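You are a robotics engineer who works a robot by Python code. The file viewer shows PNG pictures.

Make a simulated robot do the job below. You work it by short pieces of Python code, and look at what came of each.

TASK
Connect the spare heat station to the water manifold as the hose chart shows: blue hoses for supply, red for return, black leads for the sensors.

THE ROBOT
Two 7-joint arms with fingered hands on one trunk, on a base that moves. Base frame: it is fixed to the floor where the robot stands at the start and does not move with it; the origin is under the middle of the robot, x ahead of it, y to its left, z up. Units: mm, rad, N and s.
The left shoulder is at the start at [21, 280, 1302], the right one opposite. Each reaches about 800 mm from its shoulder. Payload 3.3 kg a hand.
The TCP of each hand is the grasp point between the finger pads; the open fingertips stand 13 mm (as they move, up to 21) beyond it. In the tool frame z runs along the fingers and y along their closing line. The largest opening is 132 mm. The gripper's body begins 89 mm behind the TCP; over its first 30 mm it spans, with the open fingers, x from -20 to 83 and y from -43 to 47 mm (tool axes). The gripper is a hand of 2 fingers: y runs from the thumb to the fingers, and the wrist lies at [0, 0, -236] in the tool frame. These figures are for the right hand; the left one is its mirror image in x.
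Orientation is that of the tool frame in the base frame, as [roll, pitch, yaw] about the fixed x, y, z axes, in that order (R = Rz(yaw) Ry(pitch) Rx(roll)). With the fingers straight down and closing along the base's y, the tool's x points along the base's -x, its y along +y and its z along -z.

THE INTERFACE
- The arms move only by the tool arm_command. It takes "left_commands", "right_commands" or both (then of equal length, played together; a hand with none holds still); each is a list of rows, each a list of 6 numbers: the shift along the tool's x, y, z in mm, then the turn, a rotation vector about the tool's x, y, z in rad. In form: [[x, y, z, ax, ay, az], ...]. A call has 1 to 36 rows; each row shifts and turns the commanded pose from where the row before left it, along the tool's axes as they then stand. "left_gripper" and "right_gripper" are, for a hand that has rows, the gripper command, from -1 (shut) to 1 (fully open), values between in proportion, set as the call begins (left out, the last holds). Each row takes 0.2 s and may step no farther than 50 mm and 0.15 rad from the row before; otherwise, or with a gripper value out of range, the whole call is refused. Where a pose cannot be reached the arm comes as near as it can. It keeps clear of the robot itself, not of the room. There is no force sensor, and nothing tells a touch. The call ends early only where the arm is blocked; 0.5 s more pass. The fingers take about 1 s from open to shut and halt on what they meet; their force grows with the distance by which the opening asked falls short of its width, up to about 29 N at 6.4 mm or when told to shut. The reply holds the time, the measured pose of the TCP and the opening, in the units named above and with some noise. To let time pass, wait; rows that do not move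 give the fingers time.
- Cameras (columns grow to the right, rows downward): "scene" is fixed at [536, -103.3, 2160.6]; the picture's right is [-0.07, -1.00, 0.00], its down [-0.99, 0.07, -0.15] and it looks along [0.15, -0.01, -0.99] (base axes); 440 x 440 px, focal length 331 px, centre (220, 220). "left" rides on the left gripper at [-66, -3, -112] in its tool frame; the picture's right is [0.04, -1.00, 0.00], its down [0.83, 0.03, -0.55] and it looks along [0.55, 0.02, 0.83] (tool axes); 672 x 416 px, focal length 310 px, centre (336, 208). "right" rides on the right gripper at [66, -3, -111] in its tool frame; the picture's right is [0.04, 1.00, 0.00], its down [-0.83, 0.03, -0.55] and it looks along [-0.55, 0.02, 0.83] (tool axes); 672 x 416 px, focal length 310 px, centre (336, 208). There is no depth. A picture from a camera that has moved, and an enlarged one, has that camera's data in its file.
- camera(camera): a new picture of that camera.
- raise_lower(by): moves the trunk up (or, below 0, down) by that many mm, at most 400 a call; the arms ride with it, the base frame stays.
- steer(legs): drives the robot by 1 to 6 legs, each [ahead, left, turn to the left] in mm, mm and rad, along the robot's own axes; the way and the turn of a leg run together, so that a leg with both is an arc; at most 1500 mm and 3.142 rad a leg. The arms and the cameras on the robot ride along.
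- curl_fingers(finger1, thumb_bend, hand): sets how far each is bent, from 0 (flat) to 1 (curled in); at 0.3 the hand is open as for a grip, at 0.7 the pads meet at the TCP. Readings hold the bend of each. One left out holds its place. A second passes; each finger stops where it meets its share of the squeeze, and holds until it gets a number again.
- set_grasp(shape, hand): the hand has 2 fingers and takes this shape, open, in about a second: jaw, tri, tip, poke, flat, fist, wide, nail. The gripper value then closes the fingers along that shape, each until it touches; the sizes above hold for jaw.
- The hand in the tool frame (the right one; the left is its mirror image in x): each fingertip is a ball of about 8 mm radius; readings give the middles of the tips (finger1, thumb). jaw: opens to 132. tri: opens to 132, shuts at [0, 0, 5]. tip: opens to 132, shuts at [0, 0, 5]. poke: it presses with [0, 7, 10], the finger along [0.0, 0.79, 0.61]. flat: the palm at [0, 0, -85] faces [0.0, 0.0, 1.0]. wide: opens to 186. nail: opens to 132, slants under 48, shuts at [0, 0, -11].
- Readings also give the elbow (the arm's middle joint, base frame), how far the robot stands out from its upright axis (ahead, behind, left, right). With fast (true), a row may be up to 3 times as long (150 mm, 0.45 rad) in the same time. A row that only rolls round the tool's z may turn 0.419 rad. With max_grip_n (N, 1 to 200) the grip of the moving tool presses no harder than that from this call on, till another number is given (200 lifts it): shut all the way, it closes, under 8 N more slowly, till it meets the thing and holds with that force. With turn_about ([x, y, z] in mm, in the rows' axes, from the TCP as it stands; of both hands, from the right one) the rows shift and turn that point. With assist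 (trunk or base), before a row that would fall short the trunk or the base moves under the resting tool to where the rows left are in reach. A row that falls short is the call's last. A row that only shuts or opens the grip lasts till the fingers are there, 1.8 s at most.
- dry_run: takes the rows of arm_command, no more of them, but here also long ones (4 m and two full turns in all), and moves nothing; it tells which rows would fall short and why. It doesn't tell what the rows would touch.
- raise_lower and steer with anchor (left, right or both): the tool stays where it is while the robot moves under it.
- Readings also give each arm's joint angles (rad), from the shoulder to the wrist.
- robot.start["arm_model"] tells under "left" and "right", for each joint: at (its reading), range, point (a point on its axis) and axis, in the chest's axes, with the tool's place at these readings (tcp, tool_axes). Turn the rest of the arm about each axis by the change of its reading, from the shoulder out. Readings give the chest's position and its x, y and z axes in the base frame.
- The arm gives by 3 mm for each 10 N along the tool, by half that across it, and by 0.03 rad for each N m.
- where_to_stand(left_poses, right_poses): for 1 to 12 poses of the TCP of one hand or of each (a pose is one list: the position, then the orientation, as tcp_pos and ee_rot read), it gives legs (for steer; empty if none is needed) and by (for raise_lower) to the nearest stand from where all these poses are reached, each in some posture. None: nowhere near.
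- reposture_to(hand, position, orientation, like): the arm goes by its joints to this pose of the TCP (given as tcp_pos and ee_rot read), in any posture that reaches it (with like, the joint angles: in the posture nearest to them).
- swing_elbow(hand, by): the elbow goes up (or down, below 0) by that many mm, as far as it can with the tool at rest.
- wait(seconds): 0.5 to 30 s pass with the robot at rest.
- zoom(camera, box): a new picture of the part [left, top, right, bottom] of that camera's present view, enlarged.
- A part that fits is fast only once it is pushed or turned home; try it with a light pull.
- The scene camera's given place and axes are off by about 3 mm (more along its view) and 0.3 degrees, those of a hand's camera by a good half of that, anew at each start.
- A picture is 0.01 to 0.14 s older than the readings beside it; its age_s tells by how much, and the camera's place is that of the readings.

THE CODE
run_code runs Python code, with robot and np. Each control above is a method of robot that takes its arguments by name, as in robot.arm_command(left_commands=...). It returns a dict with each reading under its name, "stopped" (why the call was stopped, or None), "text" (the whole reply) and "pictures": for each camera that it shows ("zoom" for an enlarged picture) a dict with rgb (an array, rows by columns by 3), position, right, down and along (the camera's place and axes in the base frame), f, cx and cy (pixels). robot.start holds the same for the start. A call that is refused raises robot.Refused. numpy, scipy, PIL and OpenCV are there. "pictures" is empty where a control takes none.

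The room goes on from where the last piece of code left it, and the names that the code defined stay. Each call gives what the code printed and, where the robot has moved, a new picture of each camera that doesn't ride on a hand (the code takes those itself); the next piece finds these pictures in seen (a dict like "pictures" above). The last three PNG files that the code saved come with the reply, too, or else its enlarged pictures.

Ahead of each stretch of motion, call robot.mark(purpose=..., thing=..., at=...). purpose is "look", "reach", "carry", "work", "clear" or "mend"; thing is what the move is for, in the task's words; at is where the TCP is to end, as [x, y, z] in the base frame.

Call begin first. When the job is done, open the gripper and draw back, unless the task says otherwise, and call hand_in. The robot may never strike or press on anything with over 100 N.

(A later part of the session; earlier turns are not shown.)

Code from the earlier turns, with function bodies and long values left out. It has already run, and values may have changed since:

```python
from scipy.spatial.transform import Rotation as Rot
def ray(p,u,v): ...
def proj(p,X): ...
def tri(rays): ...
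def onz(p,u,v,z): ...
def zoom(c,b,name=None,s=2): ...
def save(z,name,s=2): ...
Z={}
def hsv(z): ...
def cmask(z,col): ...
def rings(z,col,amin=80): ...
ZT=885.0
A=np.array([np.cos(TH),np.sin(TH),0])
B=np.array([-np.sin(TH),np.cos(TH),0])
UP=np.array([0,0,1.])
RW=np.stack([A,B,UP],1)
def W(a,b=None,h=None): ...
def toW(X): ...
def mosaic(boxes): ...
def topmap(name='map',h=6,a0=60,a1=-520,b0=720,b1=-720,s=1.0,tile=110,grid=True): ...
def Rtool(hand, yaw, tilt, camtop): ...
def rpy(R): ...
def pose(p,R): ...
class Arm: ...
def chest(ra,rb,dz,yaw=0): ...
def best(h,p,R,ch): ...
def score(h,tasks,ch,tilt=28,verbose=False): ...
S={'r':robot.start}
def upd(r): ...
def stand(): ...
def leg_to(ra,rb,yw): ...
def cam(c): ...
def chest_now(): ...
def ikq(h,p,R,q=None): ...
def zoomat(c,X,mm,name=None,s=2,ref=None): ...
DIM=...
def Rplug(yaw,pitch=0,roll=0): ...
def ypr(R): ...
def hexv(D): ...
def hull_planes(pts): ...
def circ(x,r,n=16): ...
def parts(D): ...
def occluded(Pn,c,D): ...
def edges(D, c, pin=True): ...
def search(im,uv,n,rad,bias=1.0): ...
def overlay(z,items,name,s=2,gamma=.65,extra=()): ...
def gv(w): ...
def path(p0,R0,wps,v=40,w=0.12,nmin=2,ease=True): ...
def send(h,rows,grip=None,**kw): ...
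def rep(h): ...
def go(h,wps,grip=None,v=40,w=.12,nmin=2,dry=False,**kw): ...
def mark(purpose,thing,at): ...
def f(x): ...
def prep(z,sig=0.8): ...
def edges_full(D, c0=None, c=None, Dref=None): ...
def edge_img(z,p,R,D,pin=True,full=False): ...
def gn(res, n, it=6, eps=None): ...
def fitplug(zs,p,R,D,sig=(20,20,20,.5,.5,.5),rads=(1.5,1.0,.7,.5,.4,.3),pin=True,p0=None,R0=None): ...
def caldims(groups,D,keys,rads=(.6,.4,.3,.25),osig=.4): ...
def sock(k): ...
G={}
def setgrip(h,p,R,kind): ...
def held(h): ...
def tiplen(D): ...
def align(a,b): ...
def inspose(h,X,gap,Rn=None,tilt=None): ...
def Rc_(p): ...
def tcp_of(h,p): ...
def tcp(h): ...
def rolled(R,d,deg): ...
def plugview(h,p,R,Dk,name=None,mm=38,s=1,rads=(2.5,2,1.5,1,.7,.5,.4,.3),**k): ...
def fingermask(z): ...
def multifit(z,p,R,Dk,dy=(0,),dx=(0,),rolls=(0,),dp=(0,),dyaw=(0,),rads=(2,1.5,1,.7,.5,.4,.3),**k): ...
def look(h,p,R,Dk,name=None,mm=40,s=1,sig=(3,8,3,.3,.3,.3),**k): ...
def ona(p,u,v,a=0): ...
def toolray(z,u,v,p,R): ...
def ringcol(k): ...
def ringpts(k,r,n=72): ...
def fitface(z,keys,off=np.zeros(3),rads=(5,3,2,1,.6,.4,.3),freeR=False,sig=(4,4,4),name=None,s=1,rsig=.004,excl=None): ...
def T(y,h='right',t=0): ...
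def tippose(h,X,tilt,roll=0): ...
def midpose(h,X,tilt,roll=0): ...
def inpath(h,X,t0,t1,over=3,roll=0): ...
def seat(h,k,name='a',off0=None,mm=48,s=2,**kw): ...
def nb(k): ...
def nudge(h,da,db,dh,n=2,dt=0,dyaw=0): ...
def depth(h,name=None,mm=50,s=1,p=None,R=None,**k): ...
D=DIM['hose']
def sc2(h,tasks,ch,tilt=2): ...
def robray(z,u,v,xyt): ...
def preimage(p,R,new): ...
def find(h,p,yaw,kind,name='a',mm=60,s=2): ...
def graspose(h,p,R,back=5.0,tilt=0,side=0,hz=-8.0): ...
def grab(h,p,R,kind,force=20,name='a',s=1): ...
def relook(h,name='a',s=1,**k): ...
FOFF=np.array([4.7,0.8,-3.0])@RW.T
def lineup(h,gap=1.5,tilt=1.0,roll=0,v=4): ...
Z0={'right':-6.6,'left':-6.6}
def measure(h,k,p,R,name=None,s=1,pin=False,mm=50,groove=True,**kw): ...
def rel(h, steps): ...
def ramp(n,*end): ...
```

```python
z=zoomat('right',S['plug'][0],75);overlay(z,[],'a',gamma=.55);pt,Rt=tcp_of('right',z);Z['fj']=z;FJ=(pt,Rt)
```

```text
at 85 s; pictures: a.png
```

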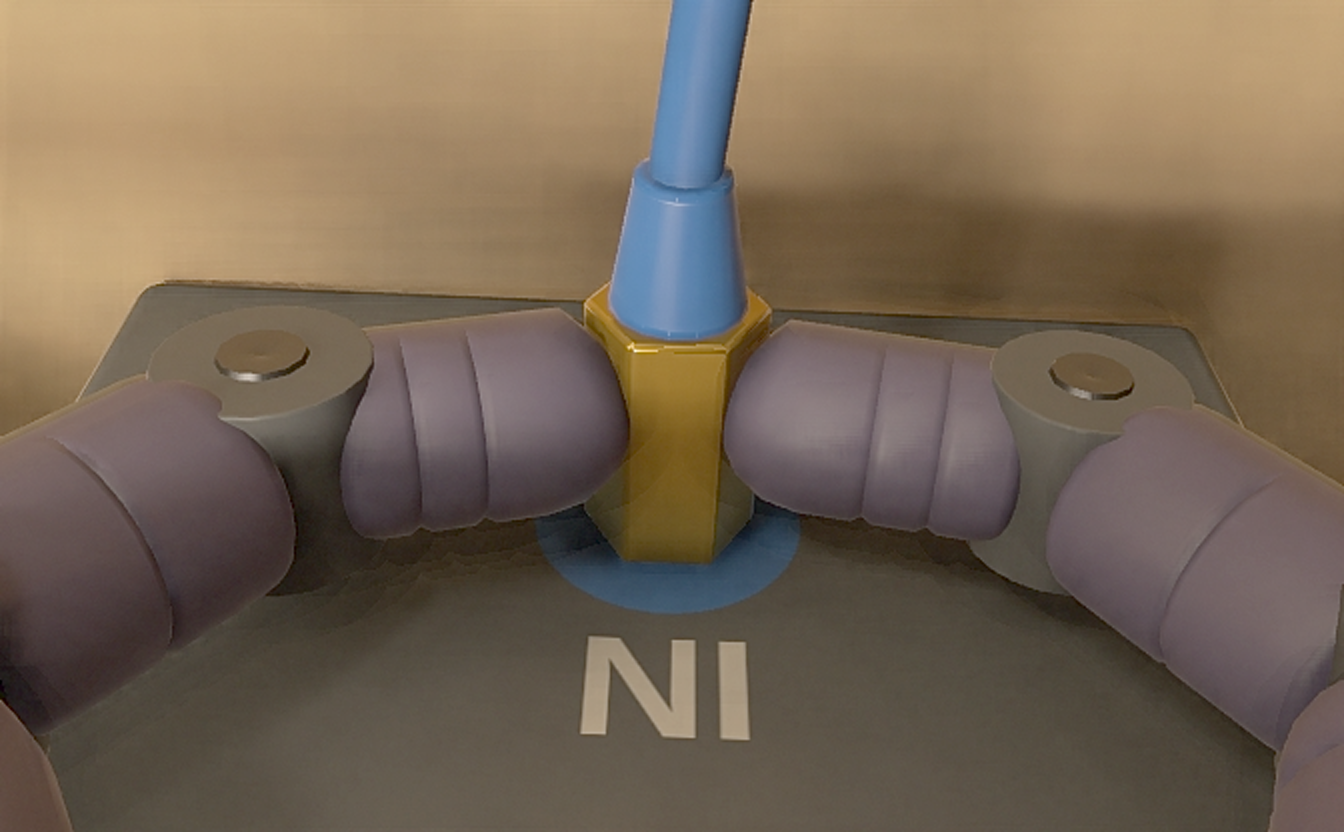

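```python
for nm,uv in[('thumb c',(260,361)),('thumb in',(372,356)),('thumb far',(300,597)),('fing c',(1093,381)),('fing in',(992,372)),('fing far',(1058,595))]:
    o,d=toolray(Z['fj'],*uv,*FJ);print(nm,[(o+d*(x-o[0])/d[0]).round(1) for x in((9,10,11) if 'far' not in nm else (-9,-10,-11))])
def release(h,lag,gap,wps,what,v=40,w=.13):
    pt,Rt=tcp(h);mark('clear',what,pt+[0,0,30]-A*10)
    send(h,rel(h,ramp(2,-lag,0,0,0,0)))
    send(h,[[0]*6],grip=gap)
pt,Rt=tcp('right')
release('right',7,26,None,'blue hose in CAPACITOR IN');rep('right')
_=measure('right','capIN',*S['plug'],name='a',groove=False)
_=topmap('b',a0=60,a1=-480,b0=520,b1=-240,s=1.8)
```

```text
thumb c [array([  9. , -32.8, -19.5]), array([ 10. , -32.3, -21.1]), array([ 11. , -31.8, -22.7])]
thumb in [array([  9. , -24.5, -18.2]), array([ 10. , -24.1, -19.8]), array([ 11. , -23.7, -21.5])]
thumb far [array([ -9. , -30.2, -26.2]), array([-10. , -30.6, -25. ]), array([-11. , -31. , -23.9])]
fing c [array([  9. ,  32.2, -18.2]), array([ 10. ,  31.6, -19.8]), array([ 11. ,  31. , -21.5])]
fing in [array([  9. ,  24.4, -17.4]), array([ 10. ,  23.9, -19. ]), array([ 11. ,  23.4, -20.7])]
fing far [array([ -9. ,  31.8, -23. ]), array([-10. ,  32.3, -21.8]), array([-11. ,  32.7, -20.6])]
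right tcpW [ -9.15 211.06  32.76] w 25.6 q [ 1.25  0.84 -1.82  1.16 -1.   -0.08  1.01] t 87.2
face capIN off [ 4.77  0.69 -2.24] rot [ 0.05 -0.01 -0.03] Ro 12.6 n 108 inl 1.0
plug [ -7.29 210.31  37.5 ] [ 0.38  0.19 -0.81] q 0.59 in tool [-2.2  -0.75 -4.58]
>> tip-hole [13.64  0.29 -0.18] ypr [ 0.38  0.19 -0.81] hexfront [-0.02  0.2  -0.22] gap(on axis) 0.21 x in tool -2.2
at 87 s; pictures: scene, a.png, b.png
```

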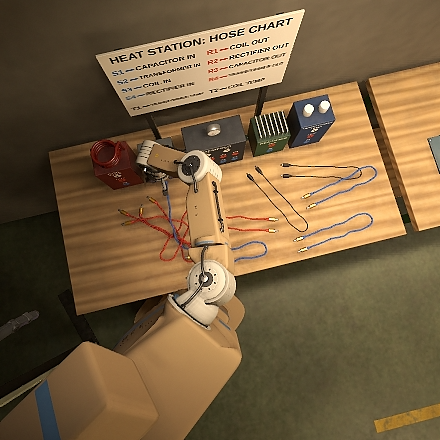

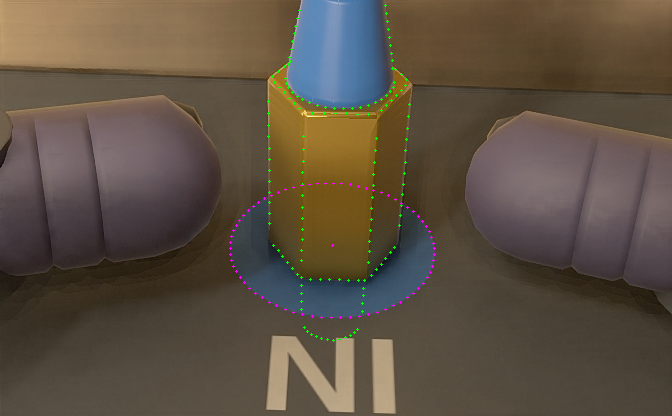

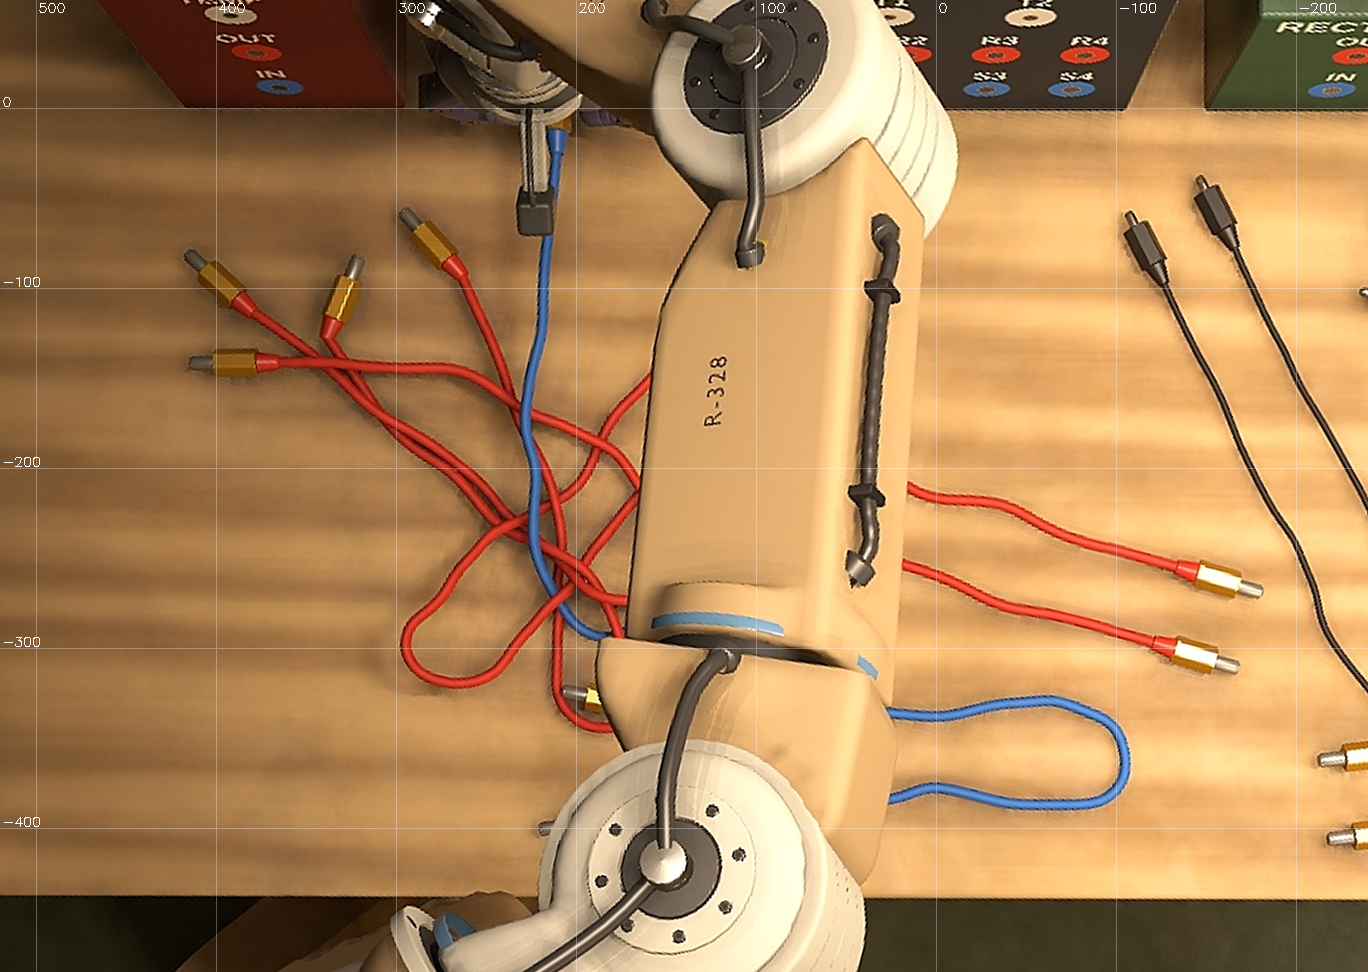

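```python
def retreat(h,wps,grip=None,v=42,w=.14):
    pt,Rt=tcp(h)
    return go(h,[(pt+RW@[-14,0,22],Rt,14)]+wps,grip=grip,v=v,w=w)
mark('reach','second blue hose',W(-327,178,-7))
retreat('right',[(W(-130,205,85),T(25)),(W(-325,175,55),T(88),30)])
pp,Rp,q=find('right',W(-326,184,4),88,'hose',mm=90)
save(cam('right'),'b')
```

```text
rows 15 err [-0.77  2.78 -1.07] [ 0.03 -0.02  0.17]
right tcpW [-325.77  177.78   53.93] w 26.1 q [ 1.11  0.83 -2.06  2.4  -1.19 -0.81  0.61] t 90.7
found [-325.6   187.45   -0.38] [78.96  2.99 -2.11] q 0.59
at 91 s; pictures: scene, a.png, b.png
```

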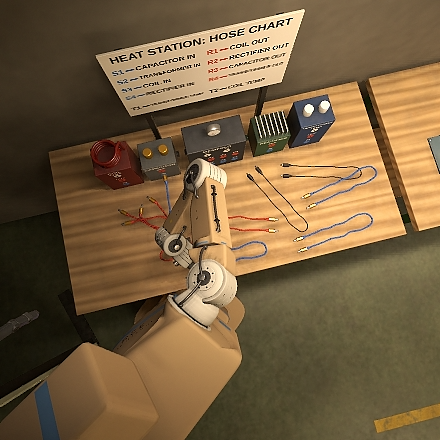

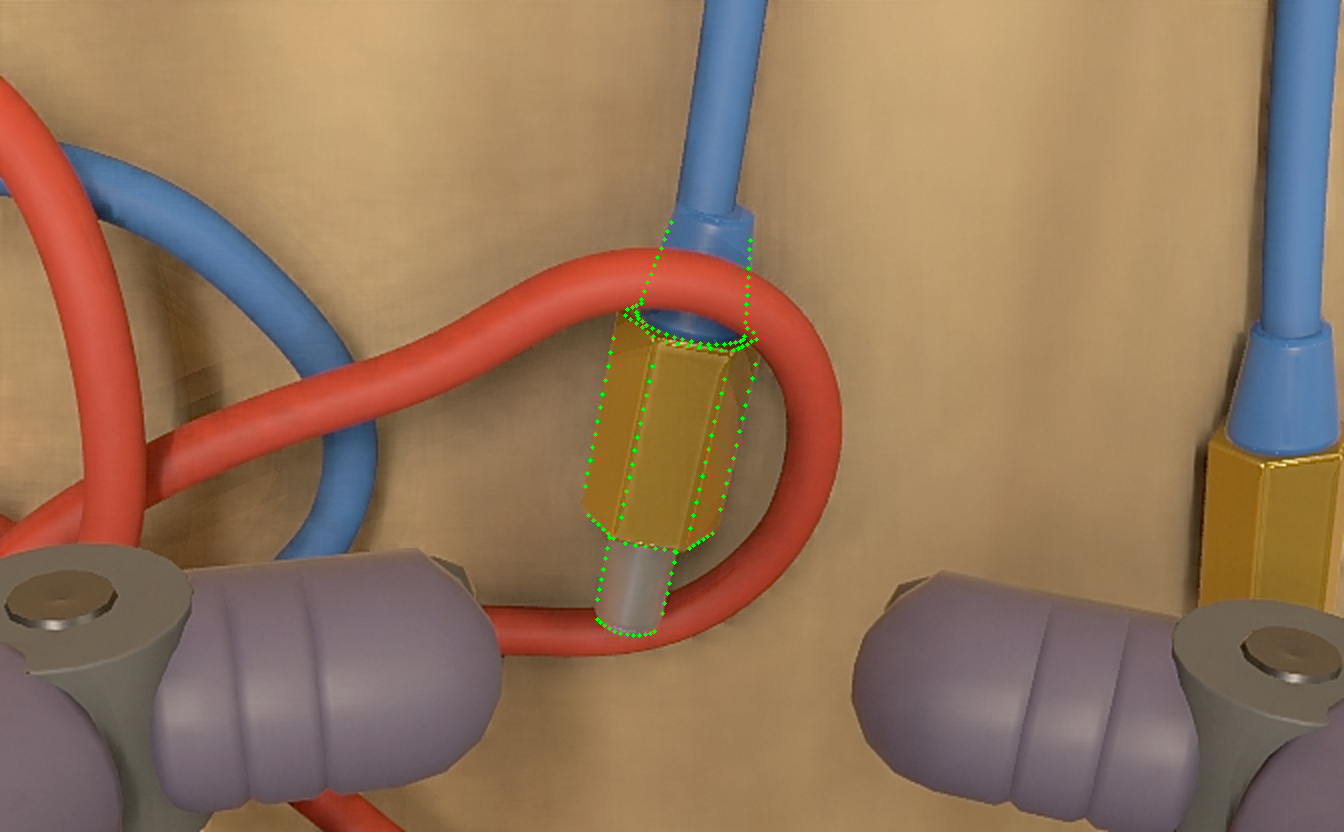

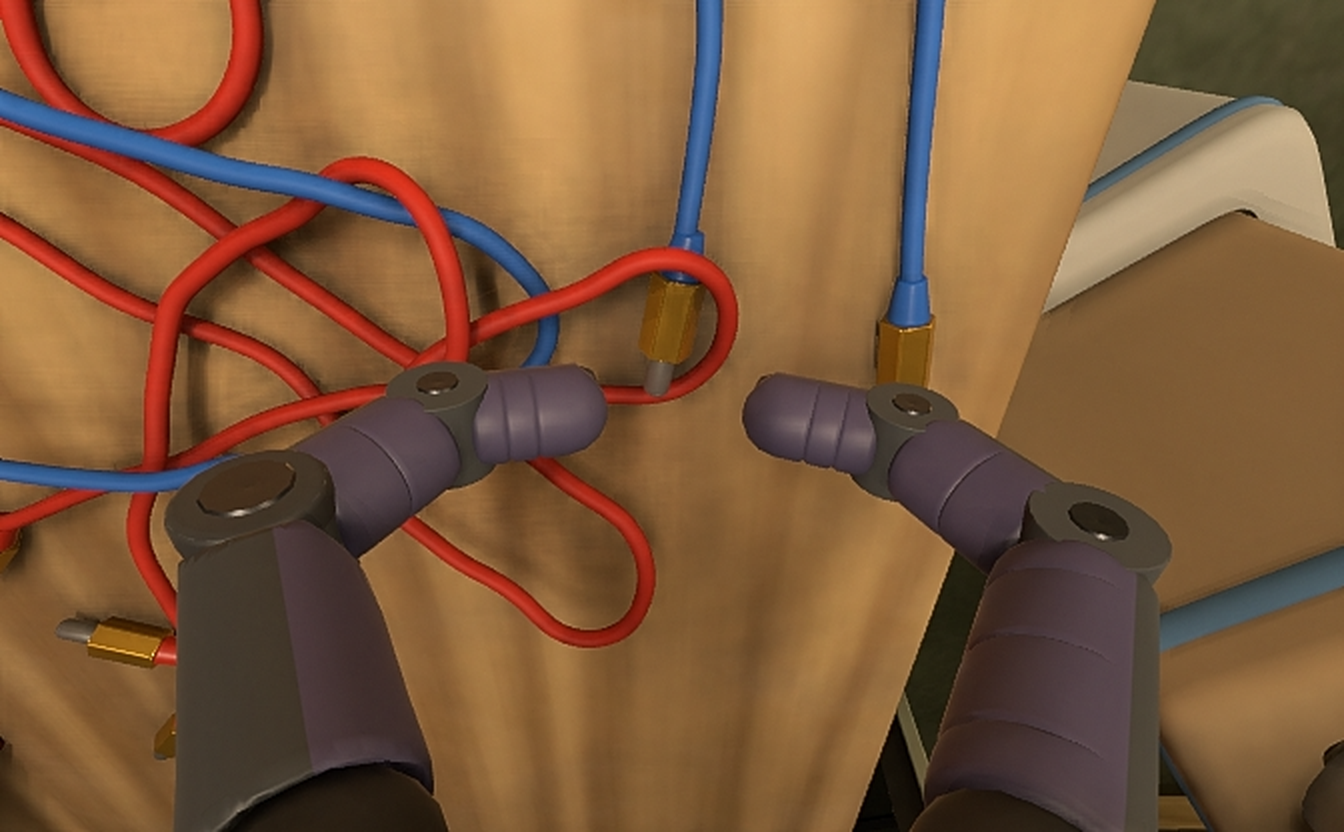

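```python
z=cam('right')
c1=onz(z,699/2,150/2,ZT+1);c2=onz(z,709/2,30/2,ZT+1);print(toW(c1),toW(c2))
dv=(c1-c2)@RW;yw=np.degrees(np.arctan2(dv[1],dv[0]));print(yw)
Rg=T(yw);pg=c1.copy();pg[2]=ZT-7.3;pg=pg-Rg@[0,-0.5,0]
mark('reach','second blue hose',pg)
go('right',[(pg+[0,0,22],Rg,22),(pg,Rg,9)],grip=20)
send('right',[[0]*6],grip=0,max_grip_n=8);rep('right')
overlay(zoomat('right',c1,90),[],'a',s=1)
```

```text
[-332.    142.11    1.  ] [-333.44  116.82    1.  ]
86.73125383492581
rows 7 err [ 0.38 -1.49 -0.18] [-0.25 -0.09 -0.3 ]
right tcpW [-332.12  140.64   -7.48] w 19.9 q [ 0.84  0.99 -2.04  2.19 -0.73 -0.9   0.03] t 93.2
right tcpW [-331.8   141.15   -7.55] w 8.3 q [ 0.84  0.99 -2.04  2.19 -0.73 -0.9   0.03] t 93.9
at 94 s; pictures: scene, a.png
```

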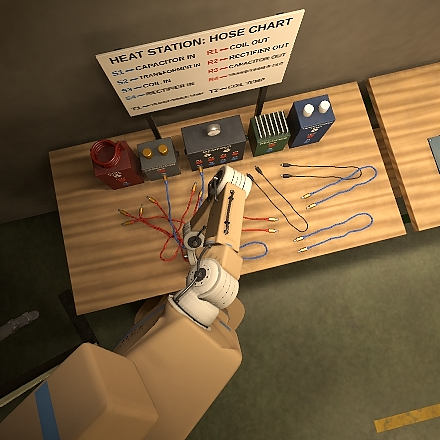

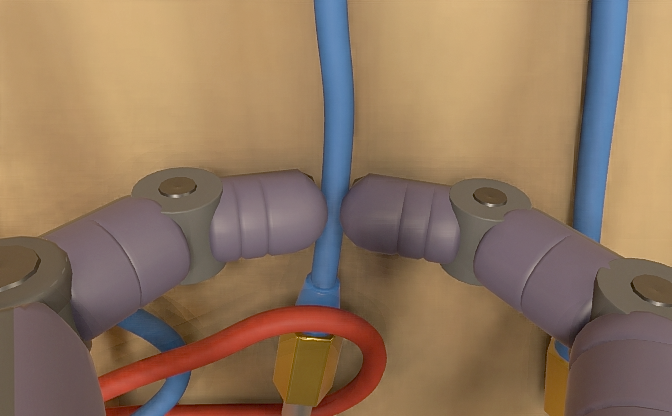

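```python
pt,Rt=tcp('right');pe=pt+RW@[-6,-62,1.5]
mark('work','pull second blue hose out of the red loop',pe)
go('right',[(pe,Rt)],v=12)
save(cam('right'),'a')
```

```text
rows 7 err [-2.33  0.09 -1.06] [-0.05  0.09 -0.01]
right tcpW [-340.34   79.28   -6.81] w 0.0 q [ 0.7   1.24 -2.11  2.22 -0.3  -0.89 -0.44] t 96.0
at 96 s; pictures: scene, a.png
```

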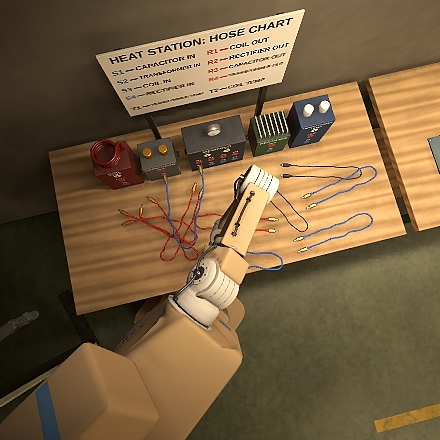

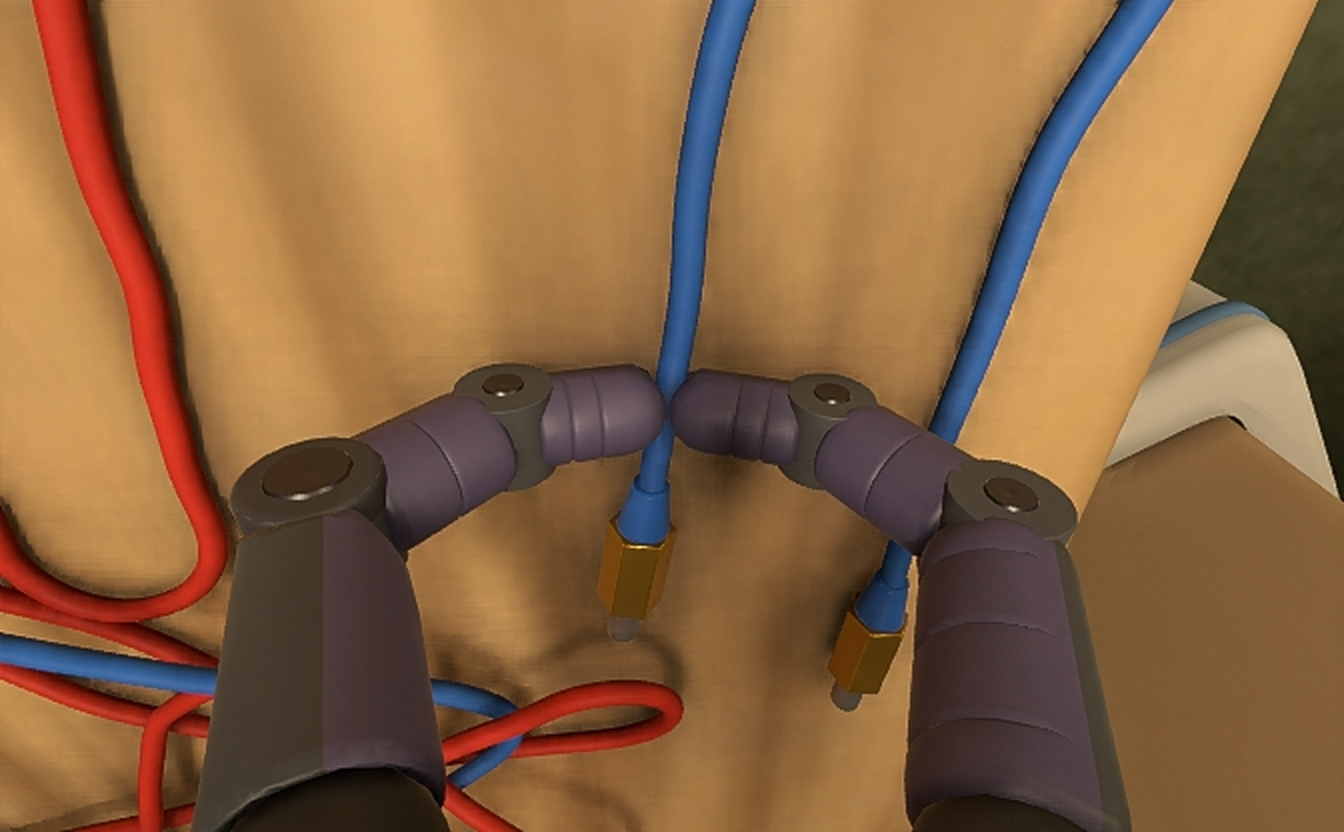

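```python
z=cam('right');g=onz(z,636/2,562/2,ZT+3.7)
pp,Rp,q=find('right',g,78,'hose',s=1,mm=50)
def graspose(h,p,R,back=5.0,tilt=0,side=0,hz=-6.5):
    yaw=ypr(R)[0];Rg=T(yaw,h,tilt);Ry=Rplug(yaw)
    c=p+Ry@[-back,side,0];c[2]=ZT+hz+11
    return c-Rg@[0,-0.5,-11.0],Rg
if q>.45:
    pg,Rg=graspose('right',pp,Rp,back=5.5);pt,Rt=tcp('right')
    mark('reach','second blue hose',pg)
    send('right',[[0]*6],grip=28,max_grip_n=20)
    go('right',[((pt+pg)/2+[0,0,4],Rg),(pg,Rg)],v=12)
    pp,Rp,q=look('right',pp,Rp,D,None,mm=48,dy=(-1.5,1.5))
    pp,Rp,q=grab('right',pp,Rp,'hose',name='b',s=1)
```

```text
found [-330.73  122.67    2.22] [78.79 -0.22 -1.06] q 0.68
rows 5 err [ 1.79 -0.4  -0.8 ] [-0.14  0.19 -0.03]
right tcpW [-330.5   116.97   -7.3 ] w 27.0 q [ 0.78  1.11 -2.03  2.2  -0.58 -0.89 -0.03] t 98.6
plug [-329.61  122.07    2.59] [79.47 -0.29  0.26] q 0.59 in tool [-5.14  0.14 -9.9 ]
plug [-328.57  122.43    3.9 ] [79.1  -0.31  0.08] q 0.63 in tool [-5.16 -1.   -9.19]
right tcpW [-330.57  117.53   -5.27] w 10.3 q [ 0.79  1.11 -2.03  2.21 -0.59 -0.89 -0.03] t 100.2
at 100 s; pictures: scene, a.png, b.png
```

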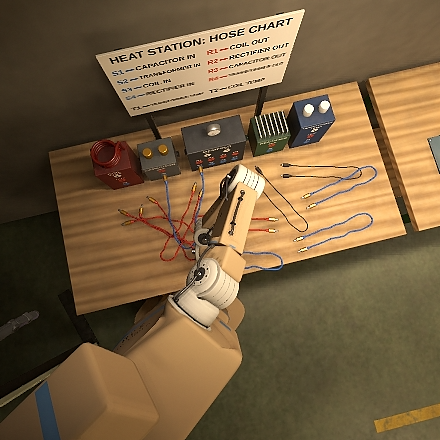

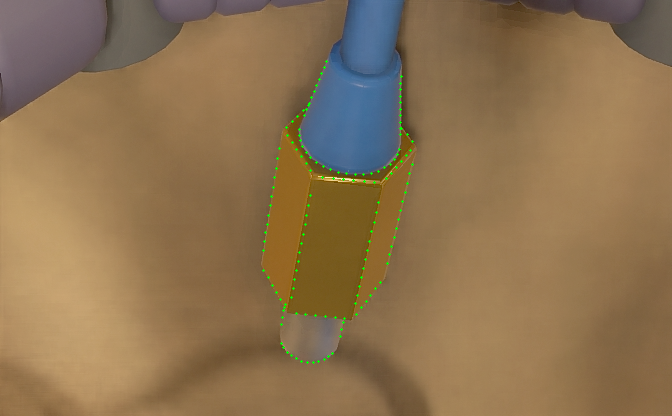

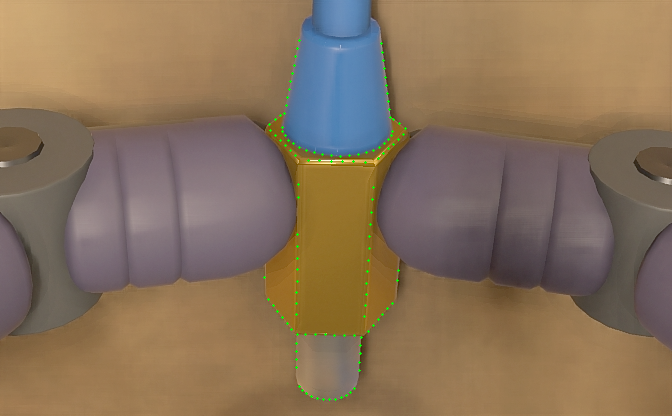

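```python
def settle(h):
    g=G[h];g['p']=np.array([g['p'][0],-0.6,Z0[h]]);g['R']=T(0,h).T@Rplug(0)
def carry(h,k,via,gap=9,tilt=1,lift=22,v=40,what=None,dry=False):
    settle(h);pt,Rt=tcp(h);X=sock(k)+FOFF
    pe,Re=tippose(h,X-A*gap,tilt)
    mark('carry',what,X-A*16)
    wps=[(pt+[0,0,lift],Rt,12)]+via+[(pe-A*32+UP*10,T(0,h,tilt),32),(pe,Re,15)]
    r=go(h,wps,v=v,w=.14,dry=dry)
    if dry: return
    p,R,q=relook(h,None,rolls=(0,-15,15),dyaw=(-4,4),dp=(0,),dx=(-1,1))
    return measure(h,k,p,R,name='a',pin=True)
_=carry('right','S3',[(W(-275,105,55),T(55),30),(W(-170,30,70),T(10))],what='blue hose to S3')
save(cam('right'),'b',1)
```

```text
rows 18 err [ 1.16 -1.52 -1.15] [ 0.26 -0.37  0.01]
right tcpW [-33.88 -23.12  28.72] w 7.8 q [ 1.08  1.35 -1.85  1.23 -0.79  0.12  0.61] t 104.6
plug [-29.24 -24.49  37.23] [ 0.07  0.93 -1.55] q 0.63 in tool [-4.84 -1.33 -8.41]
fingers [[0.0, 9.9, -9.8], [-0.9, -14.0, -11.7]]
face S3 off [ 4.72  1.03 -3.46] rot [ 0.08 -0.04 -0.17] Ro 12.6 n 274 inl 0.94
plug [-29.27 -24.5   37.25] [ 0.07  0.96 -1.38] q 0.61 in tool [-4.82 -1.34 -8.43]
>> tip-hole [-7.17 -2.47 -0.41] ypr [ 0.07  0.96 -1.38] hexfront [-20.82  -2.49  -0.64] gap(on axis) 21.36 x in tool -5.9
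at 105 s; pictures: scene, a.png, b.png
```

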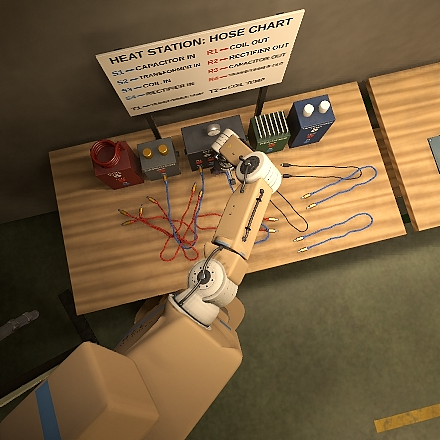

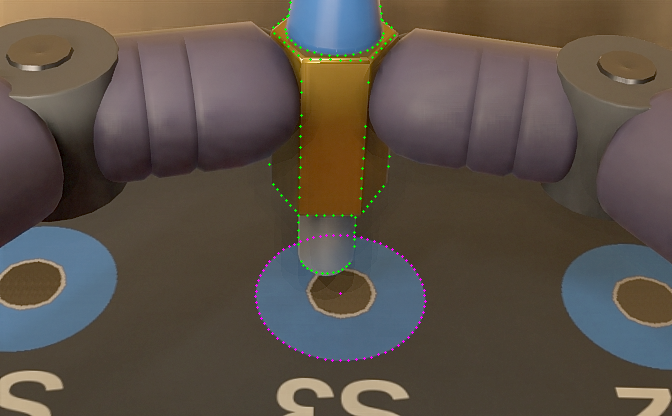

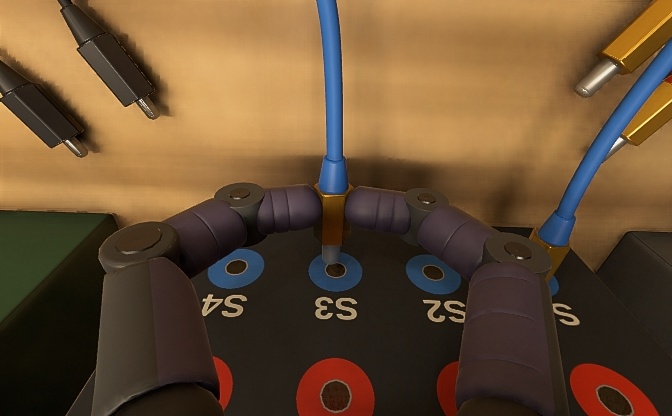

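```python
def tipoff(h):
    p,R=S['plug'];return (p+R[:,0]*tiplen(DIM[G[h]['kind']])-S['X'])@RW
def remeasure(h,k,name=None,pin=False,**kw):
    r=measure(h,k,*held(h),name=name,pin=pin,**kw);setgrip(h,*S['plug'],G[h]['kind']);return r
def mouth(h,k,what,gap=1.8):
    setgrip(h,*S['plug'],G[h]['kind']);p,R=S['plug'];y=ypr(R);Dk=DIM[G[h]['kind']]
    mark('work',what,S['X']-A*16)
    pt,Rt=tcp(h);dt=float(np.clip(0.3-y[1],-2,4));dy=float(np.clip(-y[0],-6,6))
    R2=Rot.from_rotvec(-B*np.radians(dt)+UP*np.radians(dy)).as_matrix();c=pt+Rt@[0,0,Z0[h]]
    t=c+R2@(p+R[:,0]*tiplen(Dk)-c);e=(S['X']-A*gap-t)@RW
    n=int(np.clip(np.linalg.norm(e)/3,2,5))
    send(h,rel(h,[(e[0]*f,e[1]*g,e[2]*g,dt*g,dy*g) for f,g in[((i+1)/n,min(1,(i+1)/(n-.5))) for i in range(n)]]))
    remeasure(h,k,'a',pin=True);return tipoff(h)
def push1(h,k,depth=8.5,lag=4.5,dt=1.2):
    t=tipoff(h);y=ypr(S['plug'][1]);da=depth-t[0]+lag
    db=-t[1]+np.radians(y[0])*28;dh=-t[2]+np.radians(y[1])*28*0.6
    st=[(da*f,db*g,dh*g+.4*f*f,dt*f*f,-y[0]*g) for f,g in[(.12,.8),(.3,1),(.5,1),(.7,1),(.87,1),(1,1)]]
    send(h,rel(h,st),grip=0,max_grip_n=200)
    remeasure(h,k,'b',dx=(0,-2));S['lag']=da-(tipoff(h)[0]-t[0]);print('lag',round(S['lag'],1))
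def push2(h,k,dt=3.5,extra=2.5,name='c'):
    t=tipoff(h);y=ypr(S['plug'][1]);da=S['gap']+extra
    db=float(np.clip(y[0]*.5,-1.2,1.2));dh=float(np.clip(y[1]*.5,-1.2,1.5))+.5
    send(h,rel(h,[(da*f,db*g,dh*g,dt*f,0) for f,g in[(.3,.7),(.65,1),(1,1)]]))
    remeasure(h,k,name,dx=(0,-2,-4));S['lag']+=da-(tipoff(h)[0]-t[0]);print('lag',round(S['lag'],1));rep(h)
t=mouth('right','S3','blue hose into S3')
if np.hypot(t[1],t[2])<1.2 and t[0]<0.5:
    push1('right','S3')
    if S['gap']<8 and S['q']>.4: push2('right','S3')
```

```text
face S3 off [ 3.69  0.4  -3.39] rot [ 0.01  0.02 -0.15] Ro 12.6 n 247 inl 0.98
plug [-25.76 -22.19  38.21] [-0.35  0.37 -1.06] q 0.58 in tool [-4.84 -1.32 -8.39]
>> tip-hole [-2.68  0.28  0.24] ypr [-0.35  0.37 -1.06] hexfront [-16.33   0.36   0.15] gap(on axis) 16.21 x in tool -5.9
face S3 off [ 4.99 -0.38 -2.78] rot [ 0.13  0.01 -0.19] Ro 12.6 n 175 inl 1.0
plug [-13.17 -23.52  36.99] [ 0.54  1.12 -1.42] q 0.68 in tool [-4.6  -0.34 -7.39]
>> tip-hole [ 8.11  0.13 -0.49] ypr [ 0.54  1.12 -1.42] hexfront [-5.55  0.   -0.75] gap(on axis) 6.2 x in tool -5.13
lag 4.9
face S3 off [ 4.33 -0.42 -3.97] rot [ 0.04 -0.07 -0.11] Ro 12.6 n 135 inl 0.99
plug [ -8.42 -23.45  36.14] [ 0.17  0.91 -1.17] q 0.69 in tool [-4.18 -0.4  -7.14]
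>> tip-hole [13.5   0.07 -0.16] ypr [ 0.17  0.91 -1.17] hexfront [-0.15  0.03 -0.37] gap(on axis) 0.5 x in tool -4.66
lag 8.2
right tcpW [-11.94 -23.04  28.66] w 4.8 q [ 1.07  1.32 -1.84  1.18 -0.74  0.1   0.6 ] t 108.1
at 108 s; pictures: scene, a.png, b.png, c.png
```

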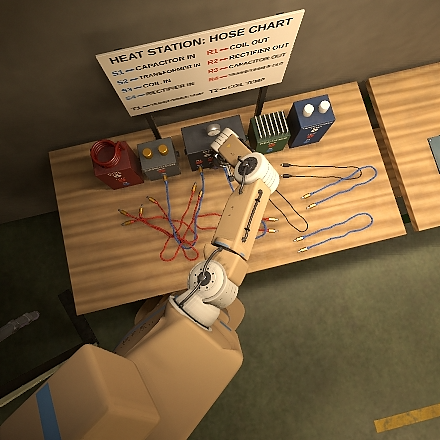

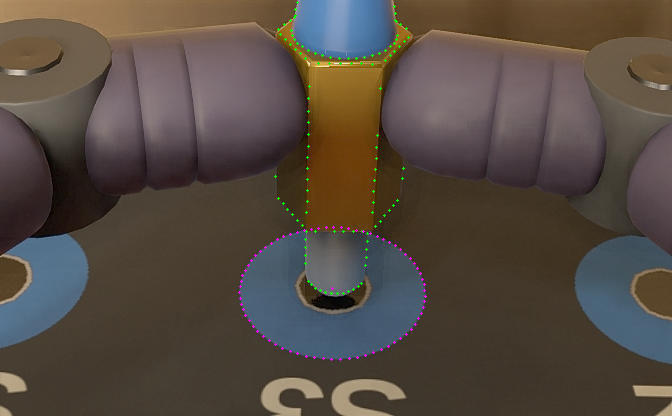

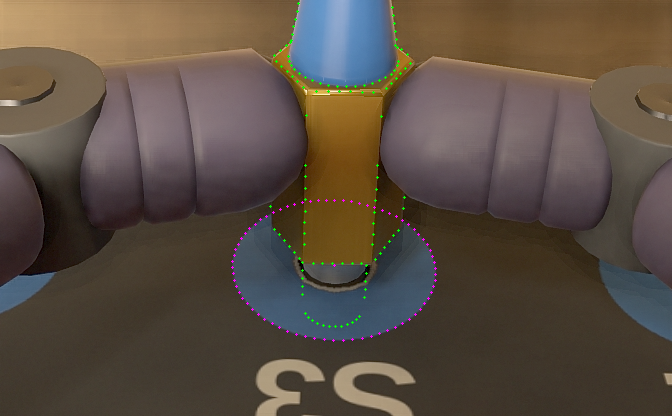

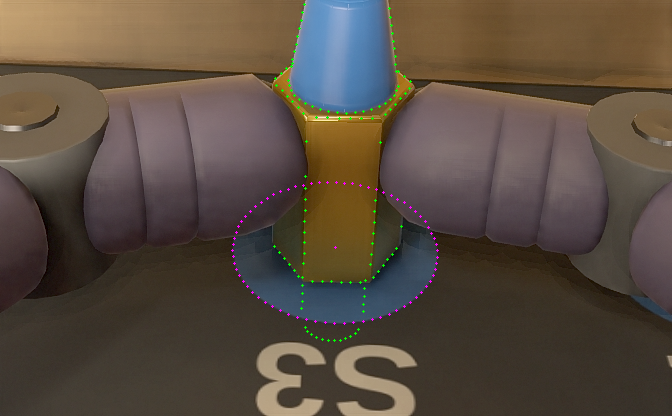

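```python
def release(h,k,gap,what,name='a'):
    pt,Rt=tcp(h);mark('clear',what,pt+[0,0,30]-A*14)
    send(h,rel(h,ramp(2,-max(S['lag']-.5,0),0,-1.0,0,0)))
    send(h,[[0]*6],grip=gap,max_grip_n=20)
    measure(h,k,*S['plug'],name=name,groove=False);rep(h)
release('right','S3',26,'blue hose in S3')
_=topmap('b',a0=60,a1=-480,b0=520,b1=-240,s=1.8)
```

```text
face S3 off [ 3.92  0.8  -4.17] rot [ 0.11  0.01 -0.13] Ro 12.6 n 197 inl 1.0
plug [ -8.79 -22.02  35.96] [-0.12  0.75 -0.78] q 0.69 in tool [-4.86 -1.68 -5.75]
>> tip-hole [12.99  0.12  0.47] ypr [-0.12  0.75 -0.78] hexfront [-0.66  0.15  0.29] gap(on axis) 0.39 x in tool -4.86
right tcpW [-13.13 -20.31  29.82] w 26.6 q [ 1.07  1.34 -1.83  1.21 -0.75  0.09  0.61] t 110.0
at 110 s; pictures: scene, a.png, b.png
```

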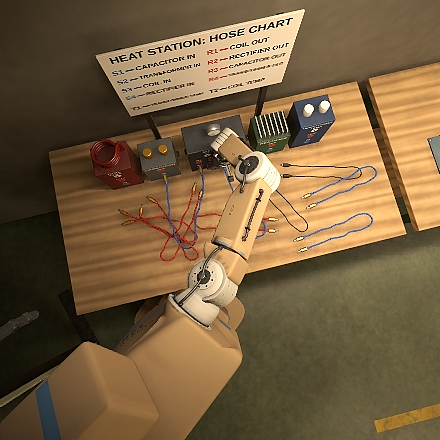

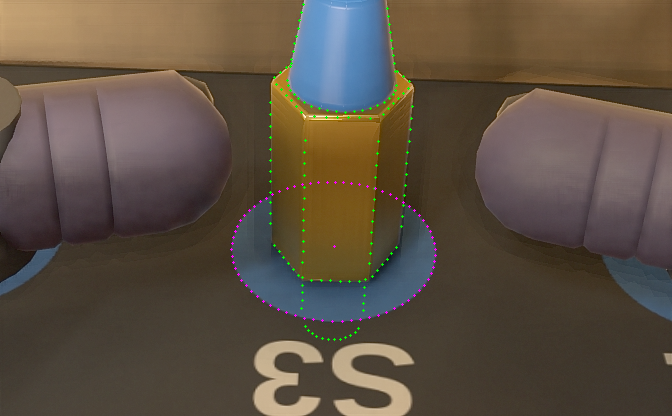

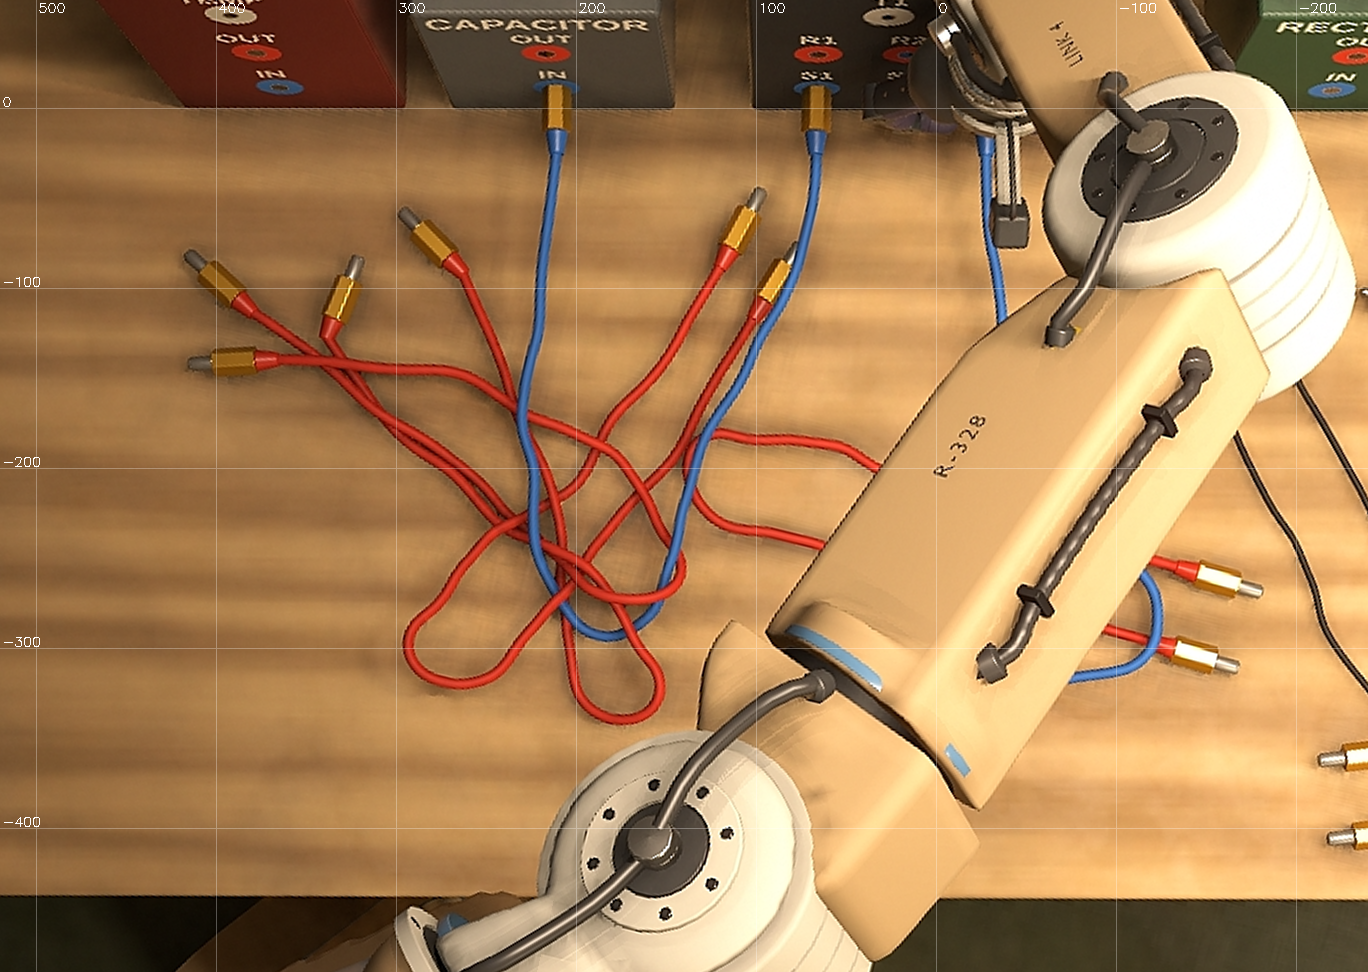

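```python
def retreat(h,wps,grip=None,v=42,w=.14,dry=False):
    pt,Rt=tcp(h)
    return go(h,[(pt+RW@[-14,0,22],Rt,14)]+wps,grip=grip,v=v,w=w,dry=dry)
wps=[(W(-150,20,75),T(25)),(W(-300,100,55),T(70)),(W(-372,140,38),T(92),28)]
r=retreat('right',wps,dry=True)
if 'every row' in r['text']:
    mark('reach','second blue hose',W(-380,150,-7))
    retreat('right',wps);save(cam('right'),'a')
```

```text
16 every row is in reach
right fingertips at the last pose, as now bent (base frame): [[532.0, -52.0, 931.0], [574.0, -43.0, 931.0]]
rows 16 err [-1.03 -1.12 -2.08] [ 0.02 -0.09 -0.07]
right tcpW [-373.03  138.88   35.92] w 26.6 q [ 0.94  0.83 -2.16  2.42 -1.07 -1.07  0.5 ] t 113.7
at 114 s; pictures: scene, a.png
```

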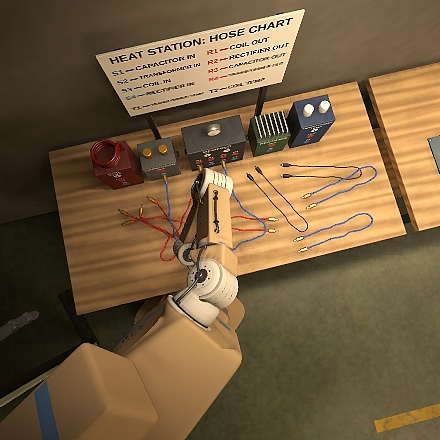

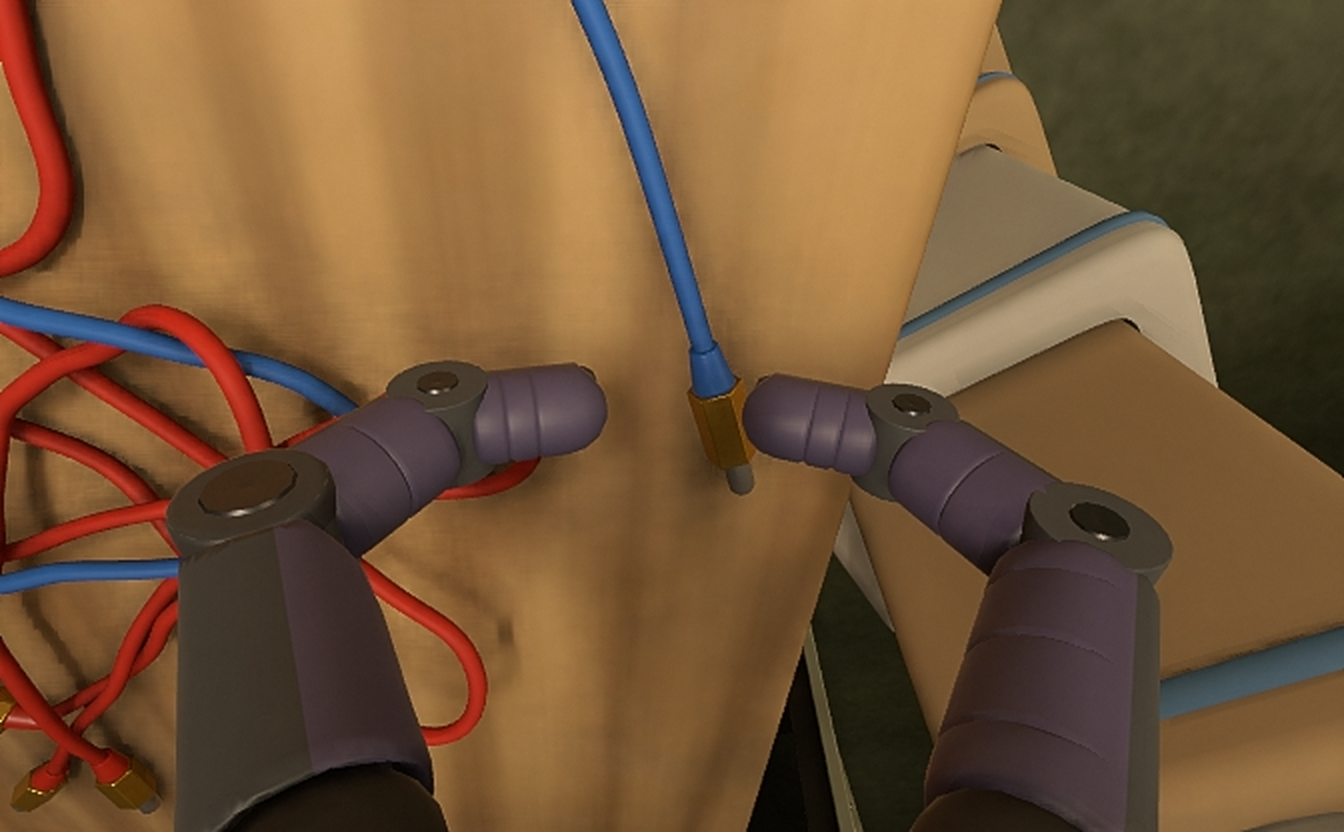

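```python
def seen_plug(h,uv_boot,uv_tip,kind='hose',s=2,**k):
    # pixel of the boot's thin end and of the pin's tip in the saved (x2) picture
    z=cam(h);a=onz(z,uv_boot[0]/s,uv_boot[1]/s,ZT+3.7);b=onz(z,uv_tip[0]/s,uv_tip[1]/s,ZT+3.7);d=(b-a)@RW
    Dk=DIM[kind];f=(Dk['L']/2+Dk['bl'])/(Dk['L']+Dk['bl']+Dk['pl'])
    return find(h,a+(b-a)*f,np.degrees(np.arctan2(d[1],d[0])),kind,**k)
def pick(h,p,R,kind,what,back=5.5,side=0,via=None,grip=None,hz=-6.5,name='b'):
    pg,Rg=graspose(h,p,R,back=back,side=side,hz=hz);mark('reach',what,pg)
    go(h,(via or [(pg+[0,0,15],Rg,20)])+[(pg,Rg,8)],grip=grip)
    p,R,q=look(h,p,R,DIM[kind],None,mm=48,dy=(-1.5,1.5))
    return grab(h,p,R,kind,name=name,s=1)
pp,Rp,q=seen_plug('right',(705,350),(741,485),s=2,name='a')
if q>.45: pp,Rp,q=pick('right',pp,Rp,'hose','second blue hose')
```

```text
found [-390.06  170.62    1.41] [110.03   0.27   1.28] q 0.58
rows 7 err [ 0.95  0.14 -0.28] [-0.4  -0.13  0.14]
right tcpW [-387.69  165.43   -6.78] w 26.6 q [ 0.85  0.68 -2.15  2.22 -0.95 -1.05  0.09] t 115.3
plug [-389.9   170.07    2.71] [110.13   0.28  -1.02] q 0.62 in tool [-5.05  0.48 -9.53]
plug [-388.51  168.52    3.17] [110.2   -0.5   -0.55] q 0.57 in tool [-4.33 -0.79 -9.14]
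right tcpW [-387.74  164.13   -5.93] w 10.1 q [ 0.86  0.69 -2.15  2.23 -0.95 -1.05  0.09] t 116.9
at 117 s; pictures: scene, a.png, b.png
```

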